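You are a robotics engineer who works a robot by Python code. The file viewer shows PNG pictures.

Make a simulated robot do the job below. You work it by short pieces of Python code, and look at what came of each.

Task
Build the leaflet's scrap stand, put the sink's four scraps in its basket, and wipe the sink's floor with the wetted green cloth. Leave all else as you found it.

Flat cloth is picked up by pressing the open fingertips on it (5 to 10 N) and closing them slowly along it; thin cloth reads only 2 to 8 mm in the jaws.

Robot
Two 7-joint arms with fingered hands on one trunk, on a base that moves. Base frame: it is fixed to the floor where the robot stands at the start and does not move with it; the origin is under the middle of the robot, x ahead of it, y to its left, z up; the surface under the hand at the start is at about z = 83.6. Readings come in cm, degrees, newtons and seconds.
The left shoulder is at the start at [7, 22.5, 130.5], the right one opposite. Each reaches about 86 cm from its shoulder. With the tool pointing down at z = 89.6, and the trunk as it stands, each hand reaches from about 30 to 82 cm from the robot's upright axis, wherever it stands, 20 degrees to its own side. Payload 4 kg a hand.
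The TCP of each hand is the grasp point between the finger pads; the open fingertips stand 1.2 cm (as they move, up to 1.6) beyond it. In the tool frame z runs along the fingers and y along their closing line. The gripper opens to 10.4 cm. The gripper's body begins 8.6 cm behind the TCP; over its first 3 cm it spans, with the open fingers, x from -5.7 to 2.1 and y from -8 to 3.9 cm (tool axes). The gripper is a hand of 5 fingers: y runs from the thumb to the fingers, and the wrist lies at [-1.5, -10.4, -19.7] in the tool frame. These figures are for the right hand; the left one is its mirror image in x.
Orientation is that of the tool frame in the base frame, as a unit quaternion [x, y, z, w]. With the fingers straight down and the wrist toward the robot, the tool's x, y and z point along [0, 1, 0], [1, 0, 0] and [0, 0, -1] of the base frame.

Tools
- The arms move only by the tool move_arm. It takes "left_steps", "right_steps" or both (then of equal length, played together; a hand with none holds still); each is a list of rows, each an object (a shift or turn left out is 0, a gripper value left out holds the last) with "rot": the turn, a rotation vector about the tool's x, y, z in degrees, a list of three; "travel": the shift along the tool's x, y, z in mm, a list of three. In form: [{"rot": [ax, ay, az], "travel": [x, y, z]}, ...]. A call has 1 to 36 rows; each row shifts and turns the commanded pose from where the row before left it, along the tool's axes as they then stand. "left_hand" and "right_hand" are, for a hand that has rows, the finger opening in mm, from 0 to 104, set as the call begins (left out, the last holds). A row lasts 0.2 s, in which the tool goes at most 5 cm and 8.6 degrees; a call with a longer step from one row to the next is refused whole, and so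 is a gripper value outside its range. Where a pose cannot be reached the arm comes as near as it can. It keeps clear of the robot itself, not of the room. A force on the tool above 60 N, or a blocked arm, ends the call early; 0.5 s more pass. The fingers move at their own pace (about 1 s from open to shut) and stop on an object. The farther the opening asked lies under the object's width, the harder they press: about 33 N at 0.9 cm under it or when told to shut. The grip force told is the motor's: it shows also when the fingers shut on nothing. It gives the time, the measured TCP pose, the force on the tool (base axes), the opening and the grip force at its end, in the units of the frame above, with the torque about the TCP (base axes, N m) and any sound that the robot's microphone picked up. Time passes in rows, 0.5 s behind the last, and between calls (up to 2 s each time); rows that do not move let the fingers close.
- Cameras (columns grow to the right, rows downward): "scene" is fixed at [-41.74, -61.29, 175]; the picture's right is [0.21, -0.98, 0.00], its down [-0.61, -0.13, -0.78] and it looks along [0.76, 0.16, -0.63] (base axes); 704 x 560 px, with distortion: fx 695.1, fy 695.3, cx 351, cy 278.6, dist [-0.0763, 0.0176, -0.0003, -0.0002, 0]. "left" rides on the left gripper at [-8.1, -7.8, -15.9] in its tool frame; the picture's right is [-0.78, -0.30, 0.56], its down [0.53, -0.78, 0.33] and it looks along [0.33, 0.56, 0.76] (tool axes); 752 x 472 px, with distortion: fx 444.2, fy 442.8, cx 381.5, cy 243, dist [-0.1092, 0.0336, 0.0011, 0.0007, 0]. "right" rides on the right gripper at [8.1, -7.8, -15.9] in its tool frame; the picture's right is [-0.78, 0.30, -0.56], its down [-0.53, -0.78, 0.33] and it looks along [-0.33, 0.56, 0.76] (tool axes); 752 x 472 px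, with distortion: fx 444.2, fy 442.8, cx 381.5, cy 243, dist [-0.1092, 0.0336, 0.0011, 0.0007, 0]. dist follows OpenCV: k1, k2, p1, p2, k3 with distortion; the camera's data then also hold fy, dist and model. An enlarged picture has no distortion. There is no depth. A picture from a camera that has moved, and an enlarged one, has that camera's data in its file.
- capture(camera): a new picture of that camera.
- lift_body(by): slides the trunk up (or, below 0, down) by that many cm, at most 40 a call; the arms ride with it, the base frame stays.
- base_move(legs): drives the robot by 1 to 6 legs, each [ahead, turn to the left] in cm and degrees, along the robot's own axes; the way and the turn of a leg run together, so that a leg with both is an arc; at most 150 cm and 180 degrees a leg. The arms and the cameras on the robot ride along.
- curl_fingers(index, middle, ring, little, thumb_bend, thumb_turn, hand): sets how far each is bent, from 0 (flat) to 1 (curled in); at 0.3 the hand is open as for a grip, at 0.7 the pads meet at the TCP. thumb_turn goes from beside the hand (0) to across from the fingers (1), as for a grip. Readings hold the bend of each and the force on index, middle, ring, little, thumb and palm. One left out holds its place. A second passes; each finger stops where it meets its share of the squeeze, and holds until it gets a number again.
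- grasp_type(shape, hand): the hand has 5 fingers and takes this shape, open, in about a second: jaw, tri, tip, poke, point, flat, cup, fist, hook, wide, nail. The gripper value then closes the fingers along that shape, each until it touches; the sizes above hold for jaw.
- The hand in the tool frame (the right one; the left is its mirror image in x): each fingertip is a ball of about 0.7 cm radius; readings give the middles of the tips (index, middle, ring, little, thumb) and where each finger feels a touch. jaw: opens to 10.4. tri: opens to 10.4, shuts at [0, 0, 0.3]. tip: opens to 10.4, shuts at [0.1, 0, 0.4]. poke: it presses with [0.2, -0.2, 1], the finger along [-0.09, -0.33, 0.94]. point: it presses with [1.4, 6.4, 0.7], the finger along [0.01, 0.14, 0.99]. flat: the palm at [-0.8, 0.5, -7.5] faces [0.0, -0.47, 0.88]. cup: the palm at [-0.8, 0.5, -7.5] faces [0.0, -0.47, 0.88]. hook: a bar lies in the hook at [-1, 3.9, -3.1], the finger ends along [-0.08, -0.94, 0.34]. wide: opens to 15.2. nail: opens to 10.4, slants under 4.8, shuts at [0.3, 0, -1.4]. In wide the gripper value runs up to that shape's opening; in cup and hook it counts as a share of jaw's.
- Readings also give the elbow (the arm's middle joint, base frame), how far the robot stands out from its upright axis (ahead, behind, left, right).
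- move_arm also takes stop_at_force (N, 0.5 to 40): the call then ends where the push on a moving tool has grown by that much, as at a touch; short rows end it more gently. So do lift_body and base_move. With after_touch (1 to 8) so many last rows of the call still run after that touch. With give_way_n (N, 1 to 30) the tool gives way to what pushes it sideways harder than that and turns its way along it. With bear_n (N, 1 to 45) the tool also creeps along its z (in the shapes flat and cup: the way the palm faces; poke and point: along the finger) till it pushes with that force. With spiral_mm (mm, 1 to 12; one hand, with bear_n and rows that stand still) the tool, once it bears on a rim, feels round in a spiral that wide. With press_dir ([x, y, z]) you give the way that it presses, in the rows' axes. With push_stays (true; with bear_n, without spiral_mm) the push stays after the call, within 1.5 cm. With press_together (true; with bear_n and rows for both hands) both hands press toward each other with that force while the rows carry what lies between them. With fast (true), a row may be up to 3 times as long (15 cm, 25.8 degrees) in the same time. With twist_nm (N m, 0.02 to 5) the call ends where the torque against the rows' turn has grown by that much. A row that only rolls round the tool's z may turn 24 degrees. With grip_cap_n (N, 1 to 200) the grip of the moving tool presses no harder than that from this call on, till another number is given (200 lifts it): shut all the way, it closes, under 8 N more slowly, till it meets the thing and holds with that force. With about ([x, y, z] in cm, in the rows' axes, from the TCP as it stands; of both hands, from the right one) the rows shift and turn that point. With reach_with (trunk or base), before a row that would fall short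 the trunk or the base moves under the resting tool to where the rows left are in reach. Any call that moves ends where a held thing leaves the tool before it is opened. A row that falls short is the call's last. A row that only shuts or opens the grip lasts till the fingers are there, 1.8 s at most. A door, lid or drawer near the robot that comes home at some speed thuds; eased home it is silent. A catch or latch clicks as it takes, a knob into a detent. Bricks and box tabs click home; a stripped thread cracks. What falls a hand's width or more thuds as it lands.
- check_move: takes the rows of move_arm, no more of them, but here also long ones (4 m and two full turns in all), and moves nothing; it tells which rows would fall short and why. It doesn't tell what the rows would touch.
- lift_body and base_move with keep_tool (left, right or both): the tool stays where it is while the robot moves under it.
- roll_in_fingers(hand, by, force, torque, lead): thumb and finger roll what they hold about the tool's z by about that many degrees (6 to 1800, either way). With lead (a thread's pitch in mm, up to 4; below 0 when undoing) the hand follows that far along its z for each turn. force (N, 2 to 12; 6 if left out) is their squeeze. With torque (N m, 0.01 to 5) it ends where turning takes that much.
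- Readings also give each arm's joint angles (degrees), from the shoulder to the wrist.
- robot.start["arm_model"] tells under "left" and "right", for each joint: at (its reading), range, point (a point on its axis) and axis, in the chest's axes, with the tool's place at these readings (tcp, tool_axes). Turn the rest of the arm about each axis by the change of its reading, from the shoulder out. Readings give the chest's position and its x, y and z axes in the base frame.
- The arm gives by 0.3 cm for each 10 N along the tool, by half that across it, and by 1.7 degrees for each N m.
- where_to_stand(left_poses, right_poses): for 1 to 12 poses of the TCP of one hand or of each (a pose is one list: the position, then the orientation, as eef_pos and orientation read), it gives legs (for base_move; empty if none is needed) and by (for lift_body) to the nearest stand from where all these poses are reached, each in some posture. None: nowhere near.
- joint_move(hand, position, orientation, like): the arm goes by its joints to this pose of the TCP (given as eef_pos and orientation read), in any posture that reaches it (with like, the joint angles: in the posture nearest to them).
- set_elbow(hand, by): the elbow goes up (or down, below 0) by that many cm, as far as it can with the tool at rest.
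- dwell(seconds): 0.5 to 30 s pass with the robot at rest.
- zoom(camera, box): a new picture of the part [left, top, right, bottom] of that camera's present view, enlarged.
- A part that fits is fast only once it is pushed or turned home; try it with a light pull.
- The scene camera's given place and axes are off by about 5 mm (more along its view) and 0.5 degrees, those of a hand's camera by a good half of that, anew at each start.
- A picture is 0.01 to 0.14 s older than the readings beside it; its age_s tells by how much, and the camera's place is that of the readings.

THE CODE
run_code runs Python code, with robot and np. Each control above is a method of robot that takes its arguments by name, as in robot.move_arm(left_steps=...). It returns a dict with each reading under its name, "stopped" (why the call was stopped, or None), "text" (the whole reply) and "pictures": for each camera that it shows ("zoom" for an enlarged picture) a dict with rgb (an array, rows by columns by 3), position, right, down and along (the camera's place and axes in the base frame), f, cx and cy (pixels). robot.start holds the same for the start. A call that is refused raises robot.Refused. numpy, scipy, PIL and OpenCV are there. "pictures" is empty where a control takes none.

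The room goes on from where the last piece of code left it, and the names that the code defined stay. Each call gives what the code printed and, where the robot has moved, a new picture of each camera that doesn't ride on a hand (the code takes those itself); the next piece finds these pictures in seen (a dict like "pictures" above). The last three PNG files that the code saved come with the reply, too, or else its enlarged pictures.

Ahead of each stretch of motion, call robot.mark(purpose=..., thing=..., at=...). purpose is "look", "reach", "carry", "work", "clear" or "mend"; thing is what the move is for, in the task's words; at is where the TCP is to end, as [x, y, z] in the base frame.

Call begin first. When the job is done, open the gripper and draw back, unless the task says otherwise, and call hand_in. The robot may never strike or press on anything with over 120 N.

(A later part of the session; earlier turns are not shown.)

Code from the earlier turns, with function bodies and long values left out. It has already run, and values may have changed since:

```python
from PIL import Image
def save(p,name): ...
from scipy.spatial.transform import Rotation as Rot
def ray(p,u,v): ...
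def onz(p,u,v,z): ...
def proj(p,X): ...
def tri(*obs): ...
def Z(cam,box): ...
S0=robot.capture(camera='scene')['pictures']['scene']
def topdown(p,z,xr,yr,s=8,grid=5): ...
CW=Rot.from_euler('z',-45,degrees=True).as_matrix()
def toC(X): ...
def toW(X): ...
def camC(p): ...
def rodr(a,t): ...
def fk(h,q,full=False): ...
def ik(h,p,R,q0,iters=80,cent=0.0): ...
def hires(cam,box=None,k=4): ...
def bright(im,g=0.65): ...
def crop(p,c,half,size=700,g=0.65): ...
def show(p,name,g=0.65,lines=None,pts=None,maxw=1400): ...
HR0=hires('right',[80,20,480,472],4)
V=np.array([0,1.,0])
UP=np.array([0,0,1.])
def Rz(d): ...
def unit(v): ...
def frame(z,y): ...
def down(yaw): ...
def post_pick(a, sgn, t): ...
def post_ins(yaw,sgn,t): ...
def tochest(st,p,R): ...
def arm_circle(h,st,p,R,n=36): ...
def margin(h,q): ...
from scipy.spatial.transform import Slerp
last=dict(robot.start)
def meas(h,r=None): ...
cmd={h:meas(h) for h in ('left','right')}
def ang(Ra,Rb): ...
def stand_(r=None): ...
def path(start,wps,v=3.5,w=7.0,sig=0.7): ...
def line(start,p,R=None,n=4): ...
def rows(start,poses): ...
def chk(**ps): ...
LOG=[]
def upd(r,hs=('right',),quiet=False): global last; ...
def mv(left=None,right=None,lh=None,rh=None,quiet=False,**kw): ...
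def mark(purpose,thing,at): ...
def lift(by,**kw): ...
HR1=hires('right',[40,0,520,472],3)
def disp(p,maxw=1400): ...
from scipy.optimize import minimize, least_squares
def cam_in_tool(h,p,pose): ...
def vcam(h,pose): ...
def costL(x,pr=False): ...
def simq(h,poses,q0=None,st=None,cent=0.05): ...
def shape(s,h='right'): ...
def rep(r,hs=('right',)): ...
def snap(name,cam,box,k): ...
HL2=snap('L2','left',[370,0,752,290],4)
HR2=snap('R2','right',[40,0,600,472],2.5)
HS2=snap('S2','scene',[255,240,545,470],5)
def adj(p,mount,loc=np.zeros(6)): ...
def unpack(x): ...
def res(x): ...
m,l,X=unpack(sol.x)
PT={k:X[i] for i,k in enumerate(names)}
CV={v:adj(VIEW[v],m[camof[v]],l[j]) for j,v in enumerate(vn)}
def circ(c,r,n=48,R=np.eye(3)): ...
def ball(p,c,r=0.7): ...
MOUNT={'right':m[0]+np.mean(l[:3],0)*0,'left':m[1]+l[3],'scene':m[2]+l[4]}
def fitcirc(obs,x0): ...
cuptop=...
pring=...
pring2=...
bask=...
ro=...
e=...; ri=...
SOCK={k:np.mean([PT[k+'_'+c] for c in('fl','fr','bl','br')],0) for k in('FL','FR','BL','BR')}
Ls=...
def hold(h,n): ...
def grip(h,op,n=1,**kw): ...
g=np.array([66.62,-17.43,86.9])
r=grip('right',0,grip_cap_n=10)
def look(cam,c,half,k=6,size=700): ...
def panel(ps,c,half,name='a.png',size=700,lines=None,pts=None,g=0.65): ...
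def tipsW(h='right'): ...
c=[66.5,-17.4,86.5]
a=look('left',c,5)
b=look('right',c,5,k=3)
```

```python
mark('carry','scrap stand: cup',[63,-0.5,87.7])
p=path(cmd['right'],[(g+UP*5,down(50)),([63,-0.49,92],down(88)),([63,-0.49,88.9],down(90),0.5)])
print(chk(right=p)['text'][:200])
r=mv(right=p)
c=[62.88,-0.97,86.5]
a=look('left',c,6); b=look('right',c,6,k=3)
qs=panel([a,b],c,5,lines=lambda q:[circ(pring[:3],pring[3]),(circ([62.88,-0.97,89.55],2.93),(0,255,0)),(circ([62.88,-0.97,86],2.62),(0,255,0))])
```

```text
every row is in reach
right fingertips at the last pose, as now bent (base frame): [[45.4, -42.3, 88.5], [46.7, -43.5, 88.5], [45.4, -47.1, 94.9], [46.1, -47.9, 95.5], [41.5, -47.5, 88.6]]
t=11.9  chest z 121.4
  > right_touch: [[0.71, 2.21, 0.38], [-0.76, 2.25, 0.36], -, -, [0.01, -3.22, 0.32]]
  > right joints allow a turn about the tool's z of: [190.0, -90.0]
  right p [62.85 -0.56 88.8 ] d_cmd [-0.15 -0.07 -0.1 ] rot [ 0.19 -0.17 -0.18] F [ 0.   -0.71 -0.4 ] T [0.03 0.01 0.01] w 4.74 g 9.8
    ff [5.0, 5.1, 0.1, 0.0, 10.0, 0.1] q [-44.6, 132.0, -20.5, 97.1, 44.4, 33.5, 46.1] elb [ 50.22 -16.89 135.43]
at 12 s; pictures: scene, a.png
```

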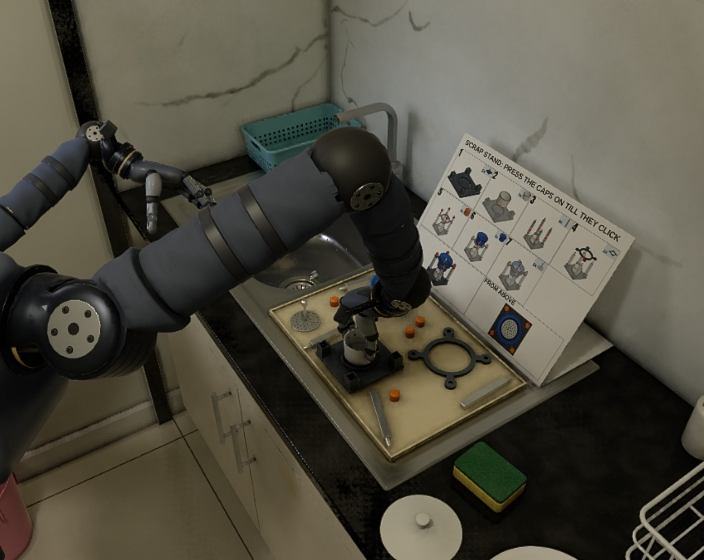

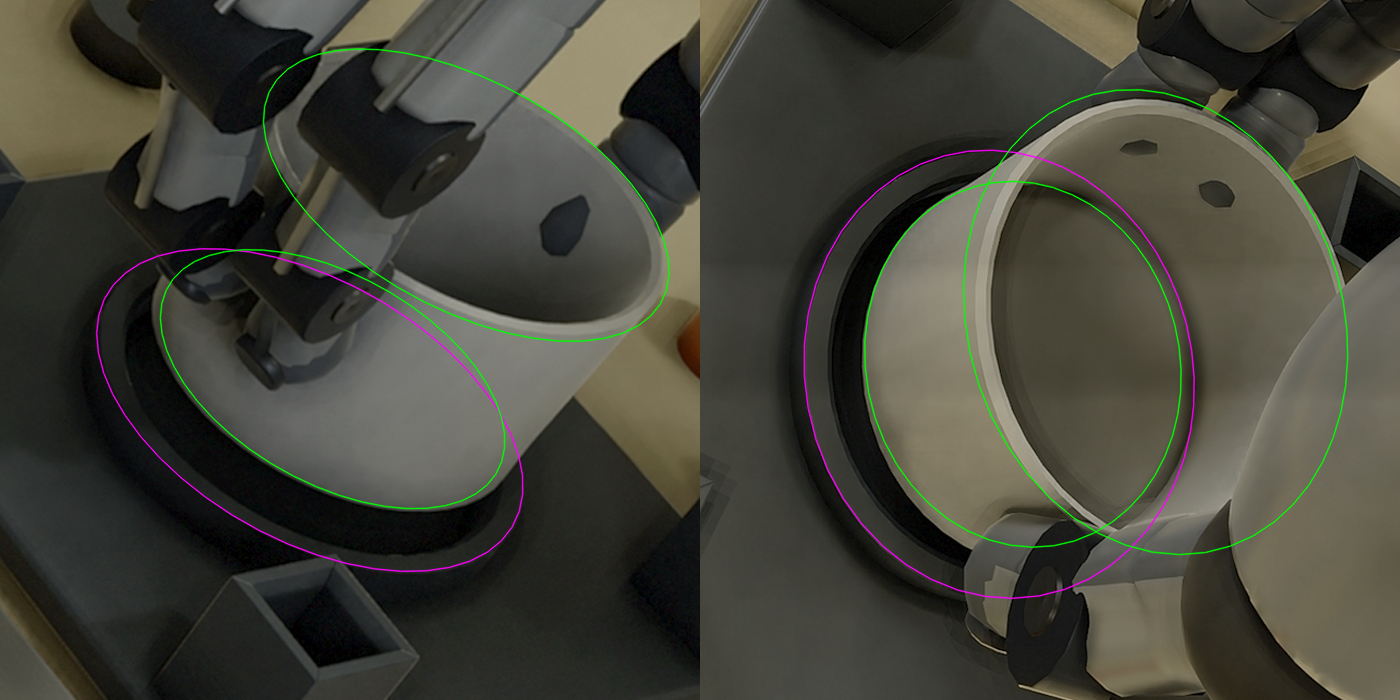

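```python
p0=cmd['right'][0].copy()
r=mv(right=line(cmd['right'],p0+[-0.07,0,-1.7],n=9),stop_at_force=3)
a=look('left',c,6)
qs=panel([a],c,5,lines=lambda q:[circ(pring[:3],pring[3])])
```

```text
t=14.1 STOPPED: stopped in row 9 (right hand): the force on the tool changed by as much as was asked; the commanded pose now lies on the row's line, as far along as the tool got chest z 121.4
  > right_touch: [[0.67, 2.27, 0.32], [-0.74, 2.23, 0.34], -, -, [-0.02, -3.3, 0.32]]
  > right joints allow a turn about the tool's z of: [190.0, -70.0]
  > stopped in row 9 (right hand): the force on the tool changed by as much as was asked; the commanded pose now lies on the row's line, as far along as the tool got
  right p [62.89 -0.51 87.76] d_cmd [-0.04 -0.02  0.56] rot [ 0.19 -0.17 -0.28] F [ 0.28 -0.14  0.7 ] T [-0.01 -0.    0.01] w 4.74 g 9.9
    ff [5.2, 5.3, 0.0, 0.0, 10.0, 0.1] q [-46.8, 130.8, -18.6, 96.3, 44.3, 32.5, 45.4] elb [ 50.75 -17.33 134.63]
at 14 s; pictures: scene, a.png
```

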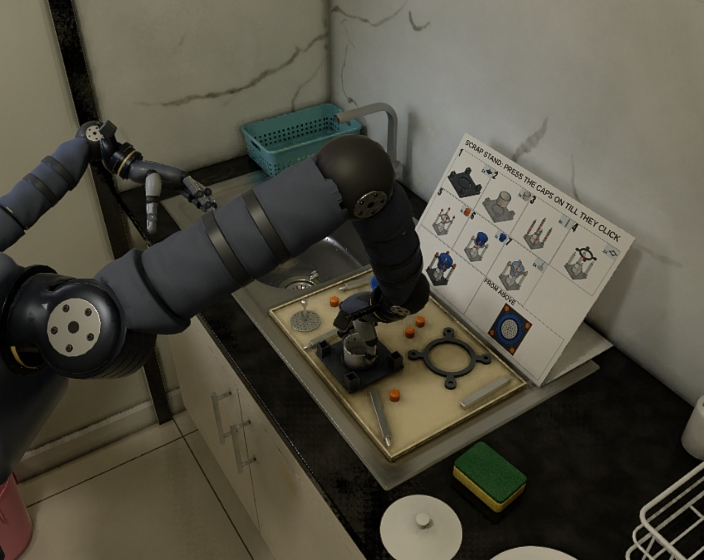

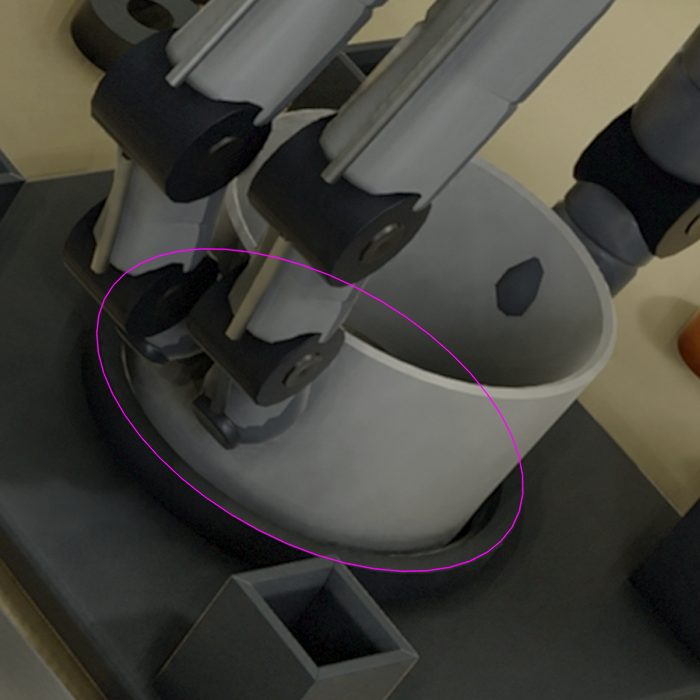

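```python
cmd['right']=(np.array([p0[0]-0.05-0.12,p0[1]-0.03,87.76]),down(90))
def mv(left=None,right=None,lh=None,rh=None,quiet=False,**kw):
    ps={h:list(p) for h,p in (('left',left),('right',right)) if p is not None}
    n=max(len(p) for p in ps.values())
    for h in ps: ps[h]+=[ps[h][-1]]*(n-len(ps[h]))
    if lh is not None: kw['left_hand']=lh
    if rh is not None: kw['right_hand']=rh
    nch=int(np.ceil(n/36)); edges=np.linspace(0,n,nch+1).round().astype(int)
    for a,b in zip(edges[:-1],edges[1:]):
        st0=dict(cmd)
        r=robot.move_arm(**{h+'_steps':rows(cmd[h],p[a:b]) for h,p in ps.items()},**kw)
        for h in ps:
            cmd[h]=ps[h][b-1]; pm,Rm=meas(h,r)
            if any(k in kw for k in ('give_way_n','spiral_mm','after_touch')): cmd[h]=(pm,Rm)
            elif 'bear_n' in kw: cmd[h]=(pm,cmd[h][1] if not r['stopped'] else Rm)
            elif r['stopped']:
                if 'lies on the row' in r['stopped']:
                    seq=[st0[h]]+ps[h][a:b]; cand=[c for s0,s1 in zip(seq[:-1],seq[1:]) for c in line(s0,s1[0],s1[1],n=25)]
                    cmd[h]=min(cand,key=lambda c:np.linalg.norm(c[0]-pm)**2+(0.2*ang(c[1],Rm))**2)
                else: cmd[h]=(pm,Rm)
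        upd(r,tuple(ps),quiet and not r['stopped'])
        if r['stopped']: break
    return r
poseL2=meas('right',LOG[2][1]); print(poseL2)
def ontool(p,uv,pose,x):
    o,d=ray(p,*uv); P,R=pose; o=R.T@(o-P); d=R.T@d; return o+d*(x-o[0])/d[0]
for nm,uv,x in [('thumb IP',(1180,467),0.8),('thumb MP',(1230,383),0),('thumb base',(1300,243),0),('thumb end',(1120,522),0),('idx DIP',(903,384),1.6),('idx PIP',(959,326),1.9),('idx MCP',(1092,228),1.6),('idx end',(872,433),0.8),('ring DIP',(1081,332),-1.7),('ring PIP',(1008,312),-1.7),('MP l',(1197,372),0),('MP r',(1265,395),0),('mid l',(1208,310),0),('mid r',(1305,335),0)]:
    print(nm,ontool(CV['AL'],uv,poseL2,x))
pr=cmd['right'][0]
a=look('left',pr+[0,-2,6],11,k=4); qs=panel([a],pr+[0,-2,6],10,size=1000)
```

```text
(array([ 66.33, -17.42,  94.07]), array([[-0.71,  0.71,  0.  ],
       [ 0.71,  0.71,  0.  ],
       [ 0.  ,  0.  , -1.  ]]))
thumb IP [ 0.8  -5.34 -1.64]
thumb MP [ 0.   -4.94 -4.55]
thumb base [ 0.   -3.45 -9.19]
thumb end [ 0.   -5.47  1.28]
idx DIP [ 1.6   4.94 -1.09]
idx PIP [ 1.9   4.64 -3.71]
idx MCP [ 1.6   2.91 -7.89]
idx end [0.8  4.55 1.29]
ring DIP [-1.7  -0.21 -3.81]
ring PIP [-1.7   2.4  -3.55]
MP l [ 0.   -3.77 -4.5 ]
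MP r [ 0.   -6.18 -4.6 ]
mid l [ 0.   -2.59 -6.42]
mid r [ 0.   -5.74 -6.76]
at 14 s; pictures: a.png
```

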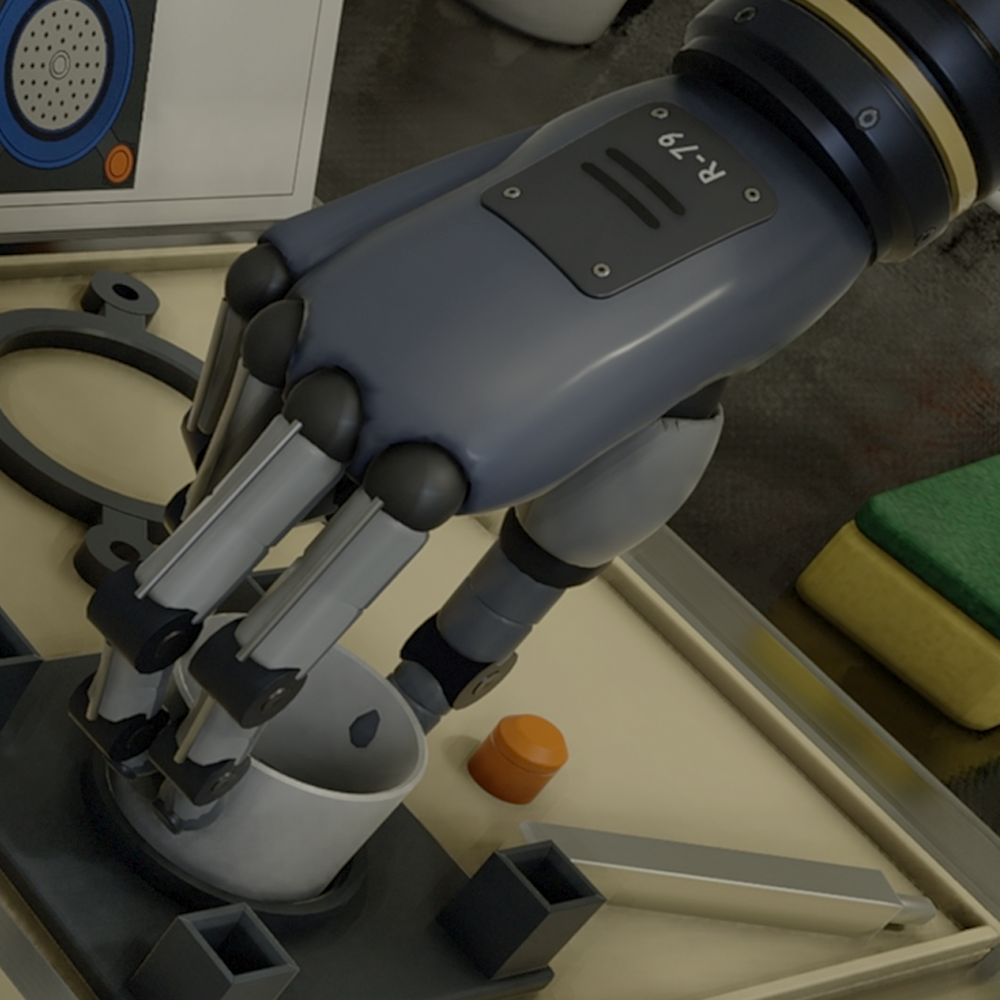

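```python
def rot2(v,a): c,s=np.cos(a),np.sin(a); return np.array([v[0]*c+v[1]*s,-v[0]*s+v[1]*c])
def hand_spheres(op=2.0,shp='tip',h='right'):
    caps=[]
    yt=-(op/2+0.7); a=np.arcsin((yt+3.45)/9.65)-np.arcsin((-5.04+3.45)/9.65)
    B=np.array([-3.45,-9.2]); MP=B+rot2([-1.49,4.64],a*0.8); IP=B+rot2([-1.89,7.55],a*0.92); T=np.array([yt,0.4])
    f=lambda x,p:np.array([x,p[0],p[1]])
    mid=(B+MP)/2
    caps+=[('thumb',f(0,B),f(0,mid),1.2,1.65),('thumb',f(0,mid),f(0,MP),1.65,1.15),('thumb',f(0,MP),f(0,IP),1.0,0.95),('thumbtip',f(0,IP),f(0,T),0.9,0.7)]
    act={'tip':1,'nail':1,'tri':2,'jaw':4}[shp]
    for i,(xm,xt,M) in enumerate([(1.3,0.1 if act==1 else 0.8,(2.9,-7.9)),(-0.7,-0.9,(3.1,-7.8)),(-2.7,-2.6,(2.9,-7.9)),(-4.6,-4.2,(2.4,-8.4))]):
        M=np.array(M)
        if i<act:
            yf=op/2+0.7; k=(yf-0.7)/4.2; T=np.array([yf,0.4 if i<3 else -1.5]); D=T+np.array([0.9-0.85*k,-1.4]); P=T+np.array([1.7-1.95*k,-3.9])
        else: P=np.array([2.3,-3.5]); D=np.array([-0.2,-3.8]); T=np.array([-0.7,-5.4]); xt=xm*0.85
        xs=np.linspace(xm,xt,4)
        caps+=[('f%d'%i,f(xs[0],M),f(xs[1],P),1.05,1.0),('f%d'%i,f(xs[1],P),f(xs[2],D),1.0,0.9),('f%d'%i+('tip' if i<act else ''),f(xs[2],D),f(xs[3],T),0.9,0.7)]
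        caps+=[('palm',f(xm,M),np.array([-1.6+(xm+1.6)*0.6,-4.8,-12.6]),1.2,2.0)]
    W=np.array([-1.5,-10.4,-19.7]); cc=np.array([8.6,-8.6,-17.0])
    caps+=[('wrist',np.array([-1.5,-7.6,-16.0]),W,4.0,4.6),('camera',cc,cc,2.6,2.6),('bracket',cc,np.array([0,-8.5,-17]),1,1)]
    N=[];C=[];Rr=[]
    for nm,p,q,r0,r1 in caps:
        n=max(1,int(np.linalg.norm(q-p)/0.6)+1)
        for t in np.linspace(0,1,n+1): N.append(nm); C.append(p+(q-p)*t); Rr.append(r0+(r1-r0)*t)
    C=np.array(C)
    if h=='left': C[:,0]*=-1
    return N,C,np.array(Rr)
def sd_cyl(c,r,z0,z1):
    def f(P):
        d=np.stack([np.hypot(P[:,0]-c[0],P[:,1]-c[1])-r,np.maximum(z0-P[:,2],P[:,2]-z1)],1); return np.linalg.norm(np.maximum(d,0),axis=1)+np.minimum(d.max(1),0)
    return f
def sd_box(lo,hi,R=None,o=None):
    lo=np.array(lo,float);hi=np.array(hi,float)
    def f(P):
        if R is not None: P=(P-o)@R
        d=np.maximum(lo-P,P-hi); return np.linalg.norm(np.maximum(d,0),axis=1)+np.minimum(d.max(1),0)
    return f
lz=unit([0.562,0,1]); OBST={
'counter':sd_box([43.5,-150,0],[106,80,84.0]),'plate':sd_box([57.1,-6.75,84],[68.7,4.8,84.8]),'cup':sd_cyl([62.9,-0.97],2.9,84,88.5),
'basket':sd_cyl(bask,4.67,88,89.7),'basket_lo':sd_cyl(bask,3.7,84,88),'sieve':sd_cyl(PT['knob'],0.7,84,89.6),'sievedisc':sd_cyl(PT['knob'],3.0,84,84.3),
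'leaflet':sd_box([0,-23.7,0],[3,18.8,31],np.stack([np.cross(V,lz),V,lz],1),np.array([85.3,0,84.0])),'ring':sd_cyl([77,-9.25],4.8,84,84.75),
'rimL':sd_box([55.3,19.1,84],[84.4,19.6,84.6]),'rimR':sd_box([55.2,-21.6,84],[84.1,-21.0,84.6]),'rimF':sd_box([55.2,-21.5,84],[55.8,19.6,84.6]),
'sponge':sd_box([60,-38,83],[71,-26,88]),'lid':sd_cyl([51,-34],6,83,88),'rack':sd_box([68,-90,83],[100,-46,97]),'bottle':sd_cyl([97,-44],4,83,102)}
for k,s in SOCK.items(): OBST['s'+k]=sd_box(s-[.93,.93,3],s+[.93,.93,0])
for i in (1,2,3,4): OBST['cap%d'%i]=sd_cyl(PT['cap%d'%i],0.9,84,85.5)
def clear(poses,op=2.0,shp='tip',h='right',held=None,skip=(),n=6,qs=None):
    N,C,Rr=hand_spheres(op,shp,h)
    if held is not None: N=N+['held']*len(held[0]); C=np.vstack([C,held[0]]); Rr=np.r_[Rr,np.full(len(held[0]),held[1])]
    best={}
    for i,(p,R) in enumerate(poses):
        P=p+C@R.T; NN=N; RR=Rr
        if qs is not None:
            st=stand_(); pts=fk(h,qs[i][:7],True)[2]@Rz(st[2]).T+np.array([st[0],st[1],st[3]])
            ex=np.vstack([np.linspace(pts[5],pts[3],12),np.linspace(pts[3],pts[1],12)]); P=np.vstack([P,ex]); NN=N+['forearm']*12+['upperarm']*12; RR=np.r_[Rr,np.linspace(4.6,6,12),np.full(12,6.5)]
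        for k,f in OBST.items():
            if k in skip: continue
            d=f(P)-RR; j=d.argmin()
            if k not in best or d[j]<best[k][0]: best[k]=(round(float(d[j]),2),NN[j],i)
    return sorted(best.items(),key=lambda kv:kv[1][0])[:n]
def postdef(s1,s2,f1,f2):
    s=(PT[s1]+PT[s2])/2; a=unit((s-(PT[f1]+PT[f2])/2)*[1,1,0]); s=np.array([s[0],s[1],84.6]); return s-10.1*a,a
POST={'P1':postdef('P1sl','P1sr','P1fl','P1fr'),'P3':postdef('P3sf','P3sb','P3ff','P3fb'),'P4':postdef('P4sl','P4sr','P4fl','P4fr')}
f2=(onz(CV['AL'],10,452,85.2)+onz(CV['AL'],41,451,85.2))/2; s2=(PT['P2sl']+PT['P2sr'])/2; a2=unit((s2-f2)*[1,1,0]); print('P2 len',np.linalg.norm(s2-f2))
POST['P2']=(np.array([s2[0],s2[1],84.6])-10.1*a2,a2); print(POST)
TIP=np.array([0.1,0,0.4])
def pickpose(k,d,t,sg=1,zc=84.85):
    f,a=POST[k]; R=post_pick(a,sg,t); c=f+a*d; c[2]=zc; return c-R@TIP,R
def heldpost(k,pose):
    f,a=POST[k]; p,R=pose; return (np.linspace(f+a*0.5,f+a*11.3,14)-p)@R,0.75
def inspose(k,pose,s,yaw,t,zf,sg=1):
    f,a=POST[k]; ft=pose[1].T@(f-pose[0]); R=post_ins(yaw,sg,t); return np.array([SOCK[s][0],SOCK[s][1],zf])-R@ft,R
def slerp(Ra,Rb,k): return Slerp([0,1],Rot.from_matrix([Ra,Rb]))(k).as_matrix()
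G=pickpose('P2',6.3,30); I=inspose('P2',G,'BL',89.5,30,87.7); print(G,I)
print('pick',clear([G],2.0)); print('ins',clear([I,(I[0]-UP*2.9,I[1])],2.0))
up1=(cmd['right'][0]+UP*6,cmd['right'][1]); hov=(G[0]+UP*3,G[1])
p1=path(cmd['right'],[up1]); p2=path(up1,[(G[0]+[-2,0,9],slerp(up1[1],G[1],0.8)),hov]); p3=line(hov,G[0],n=3)
p4=path(G,[(G[0]+UP*6,G[1],0.7),(np.array([70,12,98]),slerp(G[1],I[1],0.4)),(I[0]+UP*3,I[1]),(I[0],I[1],0.5)])
qs=simq('right',p1+p2+p3+p4); print(qs[::3])
print(len(p1),len(p2),len(p4)); print(clear(p2,4.0)); print(clear(p4[2:],1.2,held=heldpost('P2',G),qs=qs[-len(p4)+2:]))
print(chk(right=(p1+p2+p3+p4)[::2])['text'])
```

```text
P2 len 9.903331304234658
{'P1': (array([67.53,  7.19, 84.6 ]), array([-1.  , -0.03, -0.  ])), 'P3': (array([60.54, -8.59, 84.6 ]), array([-0.36, -0.93,  0.  ])), 'P4': (array([ 71.25, -19.45,  84.6 ]), array([ 1.  ,  0.02, -0.  ])), 'P2': (array([81.74, 15.48, 84.6 ]), array([-0.98,  0.18,  0.  ]))}
(array([75.43, 16.61, 85.25]), array([[-0.85,  0.18,  0.49],
       [ 0.15,  0.98, -0.09],
       [-0.5 ,  0.  , -0.87]])) (array([67.55,  2.96, 94.11]), array([[ 0.  ,  1.  ,  0.01],
       [ 0.5 , -0.01,  0.87],
       [ 0.87,  0.  , -0.5 ]]))
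pick [('rimL', (0.03, 'f0tip', 0)), ('counter', (0.15, 'f0tip', 0)), ('basket', (1.08, 'thumb', 0)), ('basket_lo', (1.89, 'thumb', 0)), ('sieve', (3.89, 'camera', 0)), ('cap1', (4.56, 'thumb', 0))]
ins [('cup', (1.11, 'f3', 1)), ('sBR', (2.35, 'f3', 1)), ('sBL', (3.39, 'thumbtip', 1)), ('plate', (3.51, 'f3', 1)), ('basket', (3.85, 'f0tip', 1)), ('counter', (4.18, 'f3', 1))]
[[ -44.07  127.86  -17.06   96.62   35.52   30.24   52.01    0.  ]
 [ -30.18  126.47  -20.66   99.85   17.12   30.52   69.93    0.  ]
 [ -30.84  124.18  -14.41   99.65    6.46   25.42   80.03    0.  ]
 [ -46.33  132.92    2.61   94.6     8.6     8.59   84.34    0.  ]
 [ -62.87  138.22   15.89   85.46   15.93   -6.77   76.31    0.  ]
 [ -63.    144.      7.03   86.93  -25.69  -12.77  124.09    2.26]
 [ -63.    144.      6.03   88.    -28.07  -13.87  126.59    3.63]
 [ -60.99  141.61   10.29   86.33  -11.77   -9.22  110.1     0.  ]
 [ -52.74  128.52   13.69   94.37   10.35   -8.17   95.03    0.  ]
 [ -42.6   115.71   12.15  101.95   27.05   -9.1    88.12    0.  ]
 [ -34.26  100.64    9.13  105.23   37.22  -10.02   85.04    0.  ]
 [  26.34   94.19  -52.34  107.66   13.72   -7.8   120.94    0.  ]
 [  94.12   98.98 -121.68  110.08  -16.37   -8.3   164.06    0.  ]
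 [ 115.07  102.05 -144.    108.99  -19.92   -8.8   169.      0.52]]
5 10 23
[('basket', (0.31, 'thumb', 9)), ('basket_lo', (1.64, 'thumbtip', 9)), ('rimL', (2.55, 'f0tip', 9)), ('counter', (3.15, 'f0tip', 9)), ('cup', (4.17, 'thumbtip', 0)), ('sBL', (5.92, 'thumbtip', 2))]
[('sBL', (0.45, 'held', 20)), ('basket', (1.3, 'thumb', 0)), ('plate', (2.65, 'held', 20)), ('cup', (2.88, 'held', 20)), ('basket_lo', (2.98, 'thumbtip', 0)), ('counter', (3.45, 'held', 20))]
right hand would fall short: row 9, 10, 21 (row 9: joint 1, 2 at its end (1 is at the shoulder); short by 1.8 cm and 0.0 degrees; another posture of the arm reaches the last pose; with reach_with the robot looks for a place from which the rows are in reach)
right fingertips at the last pose, as now bent (base frame): [[52.2, -47.0, 94.6], [51.7, -47.7, 93.1], [44.6, -50.2, 95.1], [43.8, -50.9, 94.4], [47.4, -42.7, 94.0]]
at 14 s; pictures: scene
```

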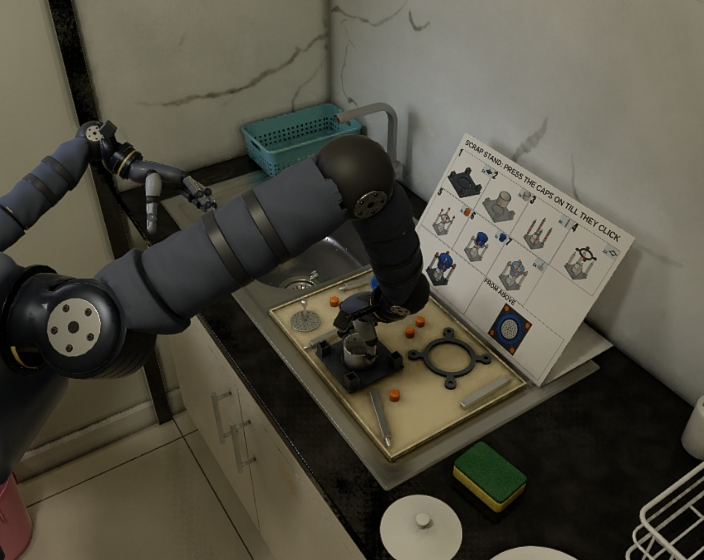

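```python
def RX(a): c,s=np.cos(a),np.sin(a); return np.array([[1,0,0],[0,c,-s],[0,s,c]])
def RY(a): c,s=np.cos(a),np.sin(a); return np.array([[c,0,s],[0,1,0],[-s,0,c]])
def RZ(a): c,s=np.cos(a),np.sin(a); return np.array([[c,-s,0],[s,c,0],[0,0,1]])
Z0={h:fk(h,np.zeros(7),True) for h in ('left','right')}
wrap=lambda a:(np.array(a)+180)%360-180
def aik(h,st,p,R,phis=np.arange(-180,180,10)):
    """all postures: rows of [phi, q1..q7, margin]; phi 0 = elbow down, + = elbow outward"""
    pc,Rc=tochest(st,p,R); p0,R0_,pts,axs=Z0[h]; S=pts[1]; sg=-1 if h=='right' else 1
    w=pc+Rc@R0_.T@(pts[5]-p0)-S; d=np.linalg.norm(w); e0=np.array([2.0,0,-33]); w0=np.array([-2.0,0,-31])
    cs=(d*d-e0@e0-w0@w0)/(2*np.linalg.norm(e0)*np.linalg.norm(w0))
    if abs(cs)>1: return np.zeros((0,9))
    q4=np.arccos(cs)+np.arctan(2/33)+np.arctan(2/31)
    wl=e0+RY(-q4)@w0; n=w/d; nl=unit(wl); el=unit(e0-nl*(e0@nl)); Fl=np.stack([nl,el,np.cross(nl,el)],1)
    b1=unit(-UP+n*n[2]); b2=np.cross(n,b1)*sg; out=[]
    for ph in phis:
        e=np.cos(np.radians(ph))*b1+np.sin(np.radians(ph))*b2; Rs=np.stack([n,e,np.cross(n,e)],1)@Fl.T
        a,b,c=Rot.from_matrix(Rs).as_euler('YXZ',degrees=True)
        Rw=(Rs@RY(-q4)).T@Rc@R0_.T; a2,b2_,c2=Rot.from_matrix(Rw).as_euler('ZYZ',degrees=True)
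        for (x,y,z) in ((a,b,c),(a+180,180-b,c+180)):
            for (x2,y2,z2) in ((a2,b2_,c2),(a2+180,-b2_,c2+180)):
                q=wrap([-x,sg*y,sg*z,np.degrees(q4),sg*x2,-y2,sg*z2]); mg=margin(h,q)
                if mg>0: out.append(np.r_[ph,q,mg])
    return np.array(out).reshape(-1,9)
np.set_printoptions(precision=0,suppress=True,linewidth=160)
st=stand_()
for nm,ps in (('now',cmd['right']),('P2 pick',G),('BL ins',I)):
    o=aik('right',st,*ps,phis=np.arange(-30,181,15)); print(nm); print(o)
np.set_printoptions(precision=2,suppress=True,linewidth=160)
print(fk('right',o[0,1:8])[0],tochest(st,*I)[0])
```

```text
now
[[  15.   12.   27.   34.   96.   54. -107.  -61.    8.]
 [  15.   12.   27.   34.   96. -126.  107.  119.    8.]
 [  30.    5.   36.   27.   96.   65.  -97.  -55.   18.]
 [  30.    5.   36.   27.   96. -115.   97.  125.   18.]
 [  45.   -1.   46.   21.   96.   75.  -86.  -51.   29.]
 [  45.   -1.   46.   21.   96. -105.   86.  129.   29.]
 [  60.   -6.   56.   14.   96.   84.  -75.  -49.   40.]
 [  60.   -6.   56.   14.   96.  -96.   75.  131.   40.]
 [  75.  -10.   67.    8.   96.   94.  -63.  -49.   48.]
 [  75.  -10.   67.    8.   96.  -86.   63.  131.   41.]
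 [  90.  -12.   78.   -1.   96.  105.  -52.  -51.   48.]
 [  90.  -12.   78.   -1.   96.  -75.   52.  129.   43.]
 [ 105.   21.   88.  -44.   96.  118.  -41.  -57.   46.]
 [ 105.   21.   88.  -44.   96.  -62.   41.  123.   48.]
 [ 120.  -37.  100.    4.   96.  138.  -32.  -69.   26.]
 [ 120.  -37.  100.    4.   96.  -42.   32.  111.   29.]
 [ 135.  -38.  110.   -6.   96.  -15.   26.   91.   28.]
 [ 150.  -42.  121.  -13.   96. -162.  -27. -115.    2.]
 [ 150.  -42.  121.  -13.   96.   18.   27.   65.   24.]
 [ 165.  -47.  132.  -19.   96. -135.  -33. -135.   15.]
 [ 165.  -47.  132.  -19.   96.   45.   33.   45.   15.]
 [ 180.  -52.  142.  -26.   96. -117.  -42. -146.    5.]
 [ 180.  -52.  142.  -26.   96.   63.   42.   34.    5.]]
P2 pick
[[ -30.   38.   -5.   42.   80.    3.  -71.  -88.   18.]
 [ -15.   33.    2.   30.   80.   10.  -70.  -78.   25.]
 [   0.   29.   11.   19.   80.   18.  -68.  -67.   34.]
 [   0.   29.   11.   19.   80. -162.   68.  113.    2.]
 [  15.   26.   20.    8.   80.   25.  -64.  -57.   43.]
 [  15.   26.   20.    8.   80. -155.   64.  123.    9.]
 [  30.   26.   29.   -3.   80.   32.  -60.  -47.   52.]
 [  30.   26.   29.   -3.   80. -148.   60.  133.   16.]
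 [  45.   28.   39.  -16.   80.   38.  -54.  -38.   61.]
 [  45.   28.   39.  -16.   80. -142.   54.  142.   22.]
 [  60.   33.   47.  -32.   80.   43.  -47.  -28.   64.]
 [  60.   33.   47.  -32.   80. -137.   47.  152.   20.]
 [  75.   43.   54.  -51.   80.   46.  -40.  -17.   64.]
 [  75.   43.   54.  -51.   80. -134.   40.  163.    9.]
 [  90.   58.   59.  -75.   80.   49.  -33.   -6.   64.]
 [ 105.   76.   59. -102.   80.   48.  -26.    7.   45.]
 [ 120.   91.   55. -127.   80.   42.  -19.   26.   20.]
 [ 120.   91.   55. -127.   80. -138.   19. -154.   18.]
 [ 135.  102.   48. -147.   80.   23.  -13.   57.    0.]
 [ 135.  102.   48. -147.   80. -157.   13. -123.    0.]]
BL ins
[[ -30.   27.   -4.   68.  108.   36.  -91.    5.   19.]
 [ -15.   17.    2.   59.  108.   44.  -83.   15.   25.]
 [ -15.   17.    2.   59.  108. -136.   83. -165.    7.]
 [   0.    7.    8.   50.  108.   51.  -74.   23.   31.]
 [   0.    7.    8.   50.  108. -129.   74. -157.   15.]
 [  15.   -2.   17.   43.  108.   56.  -64.   31.   36.]
 [  15.   -2.   17.   43.  108. -124.   64. -149.   23.]
 [  30.  -10.   26.   37.  108.   61.  -53.   39.   36.]
 [  30.  -10.   26.   37.  108. -119.   53. -141.   31.]
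 [  45.  -18.   35.   31.  108.   64.  -42.   46.   36.]
 [  45.  -18.   35.   31.  108. -116.   42. -134.   36.]
 [  60.  -25.   46.   27.  108.   65.  -31.   55.   36.]
 [  60.  -25.   46.   27.  108. -115.   31. -125.   36.]
 [  75.  -33.   56.   24.  108.   62.  -20.   68.   33.]
 [  75.  -33.   56.   24.  108. -118.   20. -112.   33.]
 [  90.  -43.   67.   23.  108.   40.  -10.   99.   23.]
 [  90.  -43.   67.   23.  108. -140.   10.  -81.   23.]
 [ 105.  -61.   78.   31.  108.  146.    9.    2.    5.]
 [ 120.   47.   95.  -86.  108.  -61.  -19. -142.   30.]
 [ 120.   47.   95.  -86.  108.  119.   19.   38.   36.]
 [ 135.  -20.  103.  -30.  108.  -65.  -30. -128.   36.]
 [ 135.  -20.  103.  -30.  108.  115.   30.   52.   36.]
 [ 150.  -37.  113.  -23.  108.  -64.  -41. -119.   29.]
 [ 150.  -37.  113.  -23.  108.  116.   41.   61.   29.]
 [ 165.  -46.  124.  -24.  108.  -61.  -52. -111.   20.]
 [ 165.  -46.  124.  -24.  108.  119.   52.   69.   20.]
 [ 180.  -54.  135.  -27.  108.  -57.  -63. -103.   12.]
 [ 180.  -54.  135.  -27.  108.  123.   63.   77.   12.]]
[ 49.88 -45.66 -27.28] [ 49.88 -45.65 -27.3 ]
at 14 s; pictures: none, as the robot has not moved
```

```python
def fkC(h,q,st=None):
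    st=st or stand_(); p,R=fk(h,q); return Rz(st[2])@p+np.array([st[0],st[1],st[3]]),Rz(st[2])@R
def pickq(h,pose,near,phi=None,st=None):
    o=aik(h,st or stand_(),*pose,phis=np.arange(-180,180,3) if phi is None else [phi]); return o[np.abs(o[:,1:8]-near).sum(1).argmin(),1:8]
s0=(cmd['right'][0]+[0,0,8],cmd['right'][1])
qa=pickq('right',s0,np.array(last['right_joint angles'])); print(qa)
for tgt in ([72,15,94],[72,15,97]):
  for phi in (45,60,75):
    e0=(np.array(tgt,float),G[1]); qb=pickq('right',e0,np.array([33,47,-32,80,43,-47,-28]),phi)
    qq=np.linspace(qa,qb,13); ps=[fkC('right',q) for q in qq]
    print(tgt,phi,qb); print(np.array([p for p,_ in ps]).T); print(clear(ps,10.4,qs=qq,n=4))
```

```text
[-33.85 139.84 -28.42 100.79  42.5   38.87  52.75]
[72, 15, 94] 45 [ 26.79  43.5  -11.35  97.06  38.82 -68.29 -30.99]
[[62.83 66.31 69.44 72.12 74.32 75.98 77.08 77.63 77.62 77.05 75.93 74.25 72.01]
 [-0.51 -0.93 -1.35 -1.7  -1.88 -1.74 -1.15 -0.    1.79  4.26  7.36 11.   15.  ]
 [95.76 95.66 95.59 95.47 95.22 94.81 94.26 93.64 93.05 92.65 92.59 93.01 94.03]]
[('basket', (2.08, 'thumbtip', 11)), ('basket_lo', (3.92, 'thumbtip', 11)), ('cap3', (5.52, 'thumbtip', 9)), ('cap2', (6.05, 'thumbtip', 9))]
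[72, 15, 94] 60 [ 32.01  53.84 -25.61  97.06  44.26 -60.61 -21.41]
[[62.83 66.38 69.47 72.03 74.06 75.54 76.5  76.95 76.91 76.4  75.42 73.96 72.01]
 [-0.51 -1.43 -2.36 -3.17 -3.67 -3.69 -3.09 -1.76  0.34  3.19  6.69 10.69 15.  ]
 [95.76 95.98 96.05 95.9  95.48 94.82 93.99 93.13 92.4  91.97 92.02 92.67 94.03]]
[('basket', (1.63, 'f0tip', 10)), ('basket_lo', (3.38, 'f0tip', 10)), ('cap3', (4.95, 'thumbtip', 9)), ('ring', (5.86, 'thumbtip', 8))]
[72, 15, 94] 75 [ 44.18  62.7  -46.34  97.06  48.54 -52.22 -11.86]
[[62.83 66.57 69.67 72.11 73.94 75.21 75.98 76.32 76.24 75.78 74.93 73.68 72.01]
 [-0.51 -2.2  -3.9  -5.36 -6.33 -6.58 -5.95 -4.35 -1.8   1.6   5.69 10.24 15.  ]
 [95.76 96.47 96.8  96.66 96.07 95.09 93.9  92.7  91.74 91.24 91.38 92.29 94.03]]
[('basket', (1.02, 'f0tip', 10)), ('basket_lo', (2.72, 'f0tip', 10)), ('cap3', (4.42, 'thumbtip', 10)), ('ring', (4.99, 'thumbtip', 9))]
[72, 15, 97] 45 [ 30.05  44.87 -11.68  98.42  40.56 -71.95 -30.07]
[[62.83 66.42 69.63 72.37 74.59 76.25 77.34 77.85 77.8  77.19 76.02 74.29 72.01]
 [-0.51 -0.88 -1.28 -1.62 -1.78 -1.63 -1.02  0.17  2.    4.48  7.57 11.13 15.  ]
 [95.76 95.83 95.95 96.03 95.98 95.79 95.45 95.07 94.74 94.64 94.89 95.66 97.03]]
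[('basket', (4.13, 'thumbtip', 10)), ('basket_lo', (6.08, 'thumbtip', 10)), ('cup', (6.62, 'thumbtip', 0)), ('sBR', (7.32, 'thumbtip', 2))]
[72, 15, 97] 60 [ 35.6   55.29 -26.17  98.42  46.56 -63.89 -20.95]
[[62.83 66.5  69.67 72.29 74.35 75.84 76.78 77.21 77.13 76.58 75.54 74.02 72.01]
 [-0.51 -1.38 -2.28 -3.08 -3.57 -3.58 -2.96 -1.6   0.54  3.41  6.9  10.83 15.  ]
 [95.76 96.17 96.45 96.51 96.3  95.85 95.24 94.6  94.12 93.98 94.34 95.33 97.03]]
[('basket', (3.81, 'f0tip', 9)), ('basket_lo', (5.51, 'f0tip', 9)), ('cup', (6.62, 'thumbtip', 0)), ('cap3', (6.87, 'thumbtip', 9))]
[72, 15, 97] 75 [ 48.73  64.14 -47.76  98.42  51.48 -55.06 -12.08]
[[62.83 66.71 69.89 72.39 74.25 75.52 76.29 76.6  76.49 75.99 75.08 73.76 72.  ]
 [-0.51 -2.17 -3.87 -5.34 -6.32 -6.56 -5.89 -4.24 -1.63  1.82  5.91 10.4  15.  ]
 [95.76 96.69 97.25 97.34 96.94 96.15 95.15 94.16 93.44 93.21 93.67 94.93 97.03]]
[('basket', (3.09, 'f0tip', 9)), ('basket_lo', (4.79, 'f0tip', 9)), ('cap3', (6.43, 'thumbtip', 9)), ('cup', (6.62, 'thumbtip', 0))]
at 14 s; pictures: none, as the robot has not moved
```

```python
def jmove(h,pose,like):
    q=Rot.from_matrix(CW@pose[1]).as_quat()
    r=robot.joint_move(hand=h,position=[float(x) for x in toW(pose[0])],orientation=[float(x) for x in q],like=[float(x) for x in like])
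    cmd[h]=(np.array(pose[0],float),pose[1]); return upd(r,(h,))
mark('clear','scrap stand: cup',s0[0])
r=mv(right=hold('right',2)+path(cmd['right'],[s0]),rh=75)
mark('reach','scrap stand: post 1',G[0])
shape('tip')
e0=(np.array([73.5,16,96.]),G[1]); qb=pickq('right',e0,np.array([33,47,-32,80,43,-47,-28]),55)
r=jmove('right',e0,qb); print(qb)
```

```text
t=16.8  chest z 121.4
  > right joints allow a turn about the tool's z of: [190.0, -360.0]
  right p [62.67 -0.5  95.51] d_cmd [-0.16  0.02 -0.25] rot [-0.15  0.06 -0.28] F [-0.35 -0.49 -0.2 ] T [-0.02  0.01  0.01] w 7.55 g 0.1
    ff [0.0, 0.0, 0.0, 0.1, 0.0, 0.0] q [-31.2, 136.2, -26.7, 101.4, 35.3, 35.6, 57.9] elb [ 46.76 -17.9  140.45]
t=17.7  chest z 121.4
  right p [62.67 -0.5  95.5 ] d_cmd [-0.16  0.02 -0.26] rot [-0.15  0.06 -0.28] F [ 0.21 -0.21  0.8 ] T [ 0.01 -0.01  0.01] w 9.02 g 0.0
    ff [0.0, 0.0, 0.0, 0.1, 0.1, 0.0] q [-31.3, 136.2, -26.7, 101.4, 35.3, 35.7, 57.8] elb [ 47.19 -18.14 140.1 ]
tips [[0.16, 5.82, 0.21], [-0.94, -0.4, -4.25], [-2.57, -0.67, -5.46], [-3.7, -0.93, -6.27], [0.01, -5.93, 0.05]] bend [0.31, 0.9, 0.95, 0.96, 0.35, 0.98]
t=21.6  chest z 121.7
  right p [73.42 15.93 95.9 ] d_cmd [-0.08 -0.07 -0.1 ] rot [-0.07 -0.13 -0.17] F [ 1.13  0.28 -0.4 ] T [-0.01 -0.01 -0.03] w 9.1 g 0.0
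    ff [0.1, 0.1, 0.0, 0.0, 0.0, 0.0] q [35.8, 50.9, -24.4, 93.7, 44.5, -63.7, -24.8] elb [ 48.38 -18.77 105.32]
[ 36.03  50.53 -23.77  93.43  44.68 -64.23 -25.59]
at 22 s; pictures: scene
```

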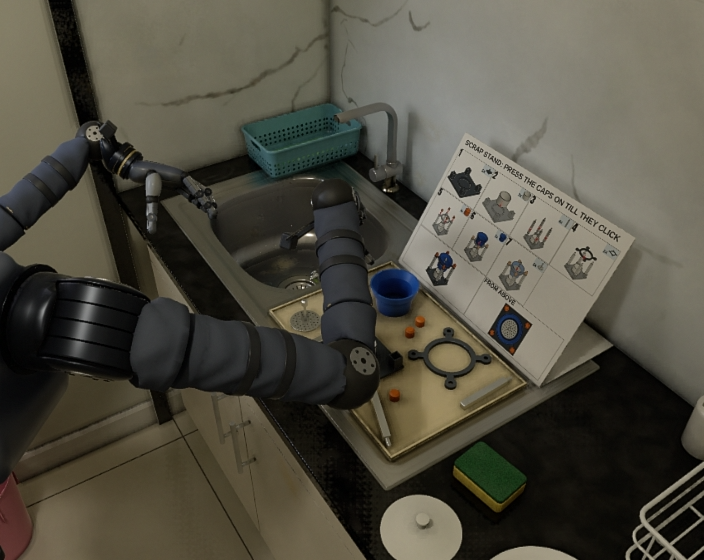

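```python
hov=(G[0]+UP*2.2,G[1])
p=path(cmd['right'],[(G[0]+[-0.8,0,7],G[1]),hov],v=2.2)
qs=simq('right',p,cent=0); print(clear(p,2.5,qs=qs,n=4))
r=mv(right=p,rh=20); print(r['right_fingertips'])
def boxlines(f,a,b,L0=0.15,L=10.1,w=0.6):
    """post from foot f along a; b: one face's normal"""
    c=np.cross(a,b); cs=[w*(b+c),w*(b-c),w*(-b-c),w*(-b+c)]
    return [np.array([f+a*L0+x for x in cs+cs[:1]]),np.array([f+a*L+x for x in cs+cs[:1]])]+[np.array([f+a*L0+x,f+a*L+x]) for x in cs]+[np.array([f+a*L,f+a*11.8])]
c=G[0]+UP*0.5
a=look('left',c,7); b=look('right',c,7,k=3)
qs=panel([a,b],c,6,lines=lambda q:boxlines(*POST['P2'],UP)+[(ball(q,t),(0,255,0)) for t in tipsW()[[0,4]]])
```

```text
[('basket', (0.76, 'thumb', 6)), ('basket_lo', (1.82, 'thumb', 6)), ('rimL', (1.82, 'f0tip', 6)), ('counter', (2.35, 'f0tip', 6))]
t=25.8  chest z 121.7
  > right joints allow a turn about the tool's z of: [190.0, -110.0]
  right p [75.48 16.76 87.52] d_cmd [0.05 0.15 0.07] rot [ 0.06 -0.09 -0.24] F [-0.14  0.14  0.4 ] T [-0.01 -0.    0.03] w 1.93 g 0.1
    ff [0.0, 0.0, 0.0, 0.0, 0.0, 0.0] q [32.5, 45.9, -27.0, 82.3, 41.4, -51.9, -29.2] elb [ 47.53 -17.03 102.59]
[[0.1, 1.55, 0.41], [-0.94, -0.27, -4.82], [-2.57, -0.67, -5.46], [-3.61, -0.81, -6.21], [0.04, -1.73, 0.29]]
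at 26 s; pictures: scene, a.png
```

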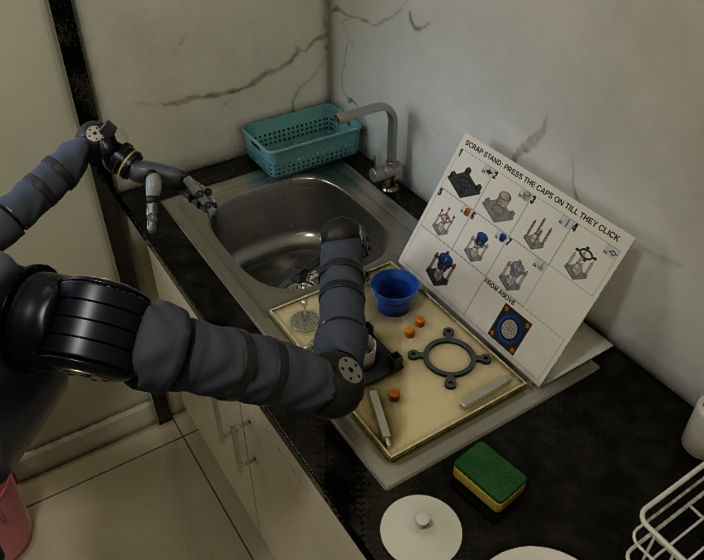

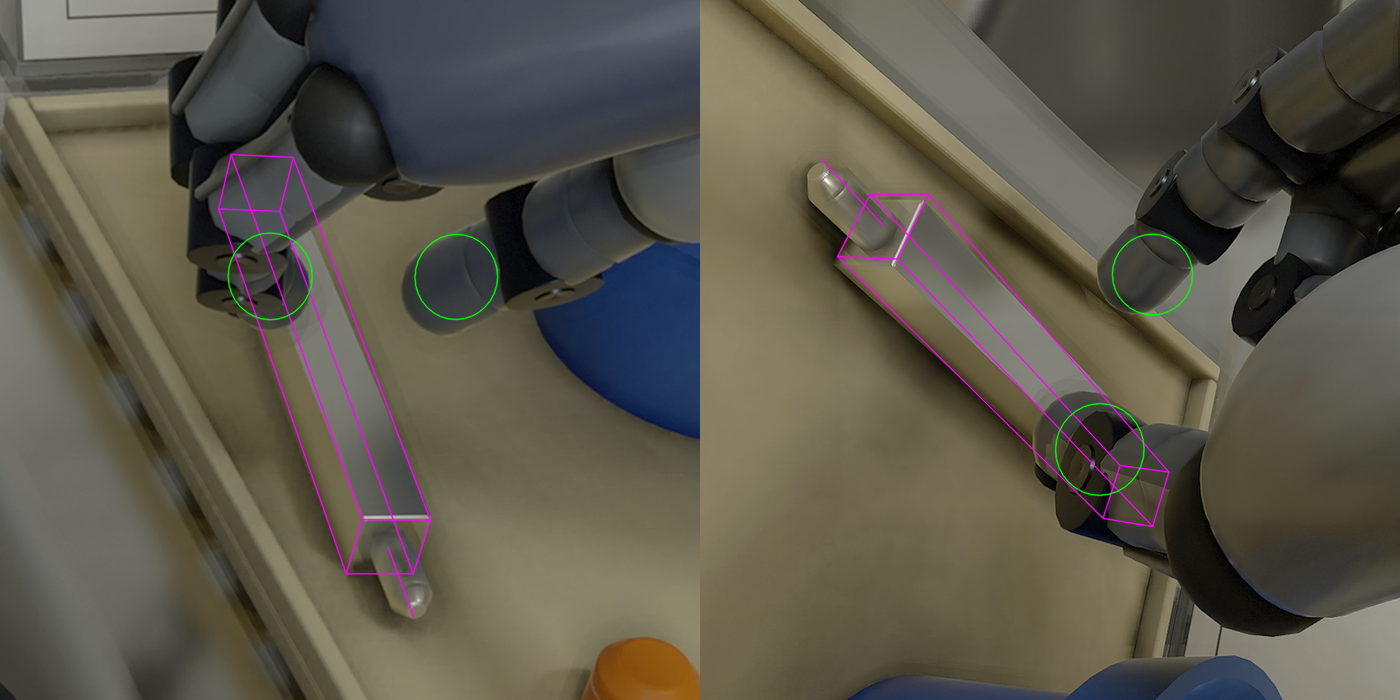

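```python
g=G[0]+[0,-0.08,0]
p=line(cmd['right'],g+UP*0.5,n=4); p+=line(p[-1],g-UP*0.3,n=5)
r=mv(right=p,stop_at_force=2)
print(tipsW()[[0,4]],cmd['right'][0])
```

```text
t=28.0 STOPPED: stopped in row 9 (right hand): the force on the tool changed by as much as was asked; the commanded pose now lies on the row's line, as far along as the tool got chest z 121.7
  > right_touch: [[0.31, 1.89, 1.18], -, -, -, [0.27, -2.1, 1.25]]
  > right joints allow a turn about the tool's z of: [180.0, -100.0]
  > stopped in row 9 (right hand): the force on the tool changed by as much as was asked; the commanded pose now lies on the row's line, as far along as the tool got
  right p [75.5  16.45 85.36] d_cmd [ 0.08 -0.08 -0.  ] rot [-0.08 -0.01 -0.28] F [-0.07  0.64  1.5 ] T [ 0.01 -0.03 -0.03] w 1.99 g 0.1
    ff [0.2, 0.0, 0.0, 0.0, 0.4, 0.0] q [31.1, 45.2, -27.3, 80.4, 41.1, -49.1, -29.9] elb [ 46.87 -17.42 102.25]
[[75.99 18.05 84.97]
 [75.31 14.67 85.16]] [75.43 16.53 85.36]
at 28 s; pictures: scene
```

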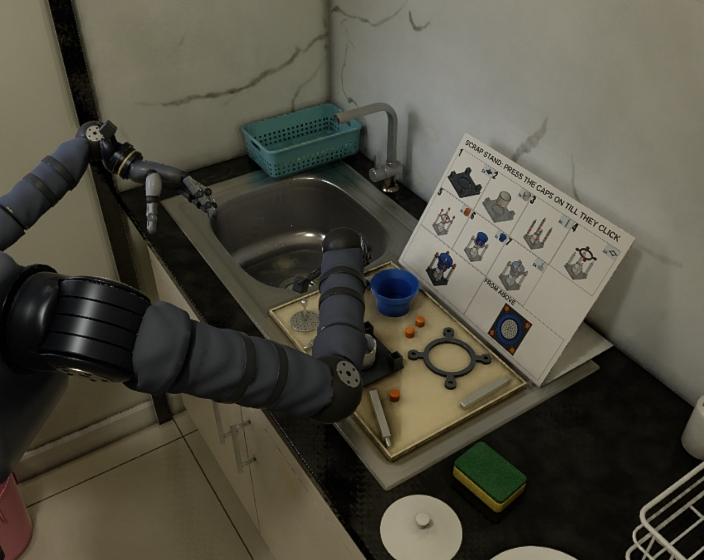

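```python
r=grip('right',0,grip_cap_n=15); print(r['right_fingertips'])
c=G[0]
a=look('left',c,7); b=look('right',c,7,k=3)
qs=panel([a,b],c,6,lines=lambda q:boxlines(*POST['P2'],UP)+[(ball(q,t),(0,255,0)) for t in tipsW()[[0,4]]])
```

```text
t=28.7  chest z 121.7
  > left_mean force: [-0.3, -0.19, -0.38]
  > right_mean force: [0.41, 0.31, 1.58]
  > right_touch: [[0.14, 0.99, 0.85], -, -, -, [0.05, -0.6, 0.32]]
  > right joints allow a turn about the tool's z of: [180.0, -100.0]
  right p [75.4  16.54 85.46] d_cmd [-0.03  0.01  0.1 ] rot [ 0.13 -0.21 -0.37] F [0.07 1.91 2.5 ] T [ 0.02  0.04 -0.03] w 0.47 g 7.8
    ff [3.3, 0.1, 0.1, 0.0, 1.8, 0.0] q [31.1, 45.2, -27.3, 80.4, 41.1, -49.1, -29.9] elb [ 46.87 -17.42 102.25]
[[0.12, 1.19, 0.47], [-0.93, -0.33, -4.77], [-2.57, -0.67, -5.46], [-3.61, -0.81, -6.21], [0.03, -1.32, 0.23]]
at 29 s; pictures: scene, a.png
```

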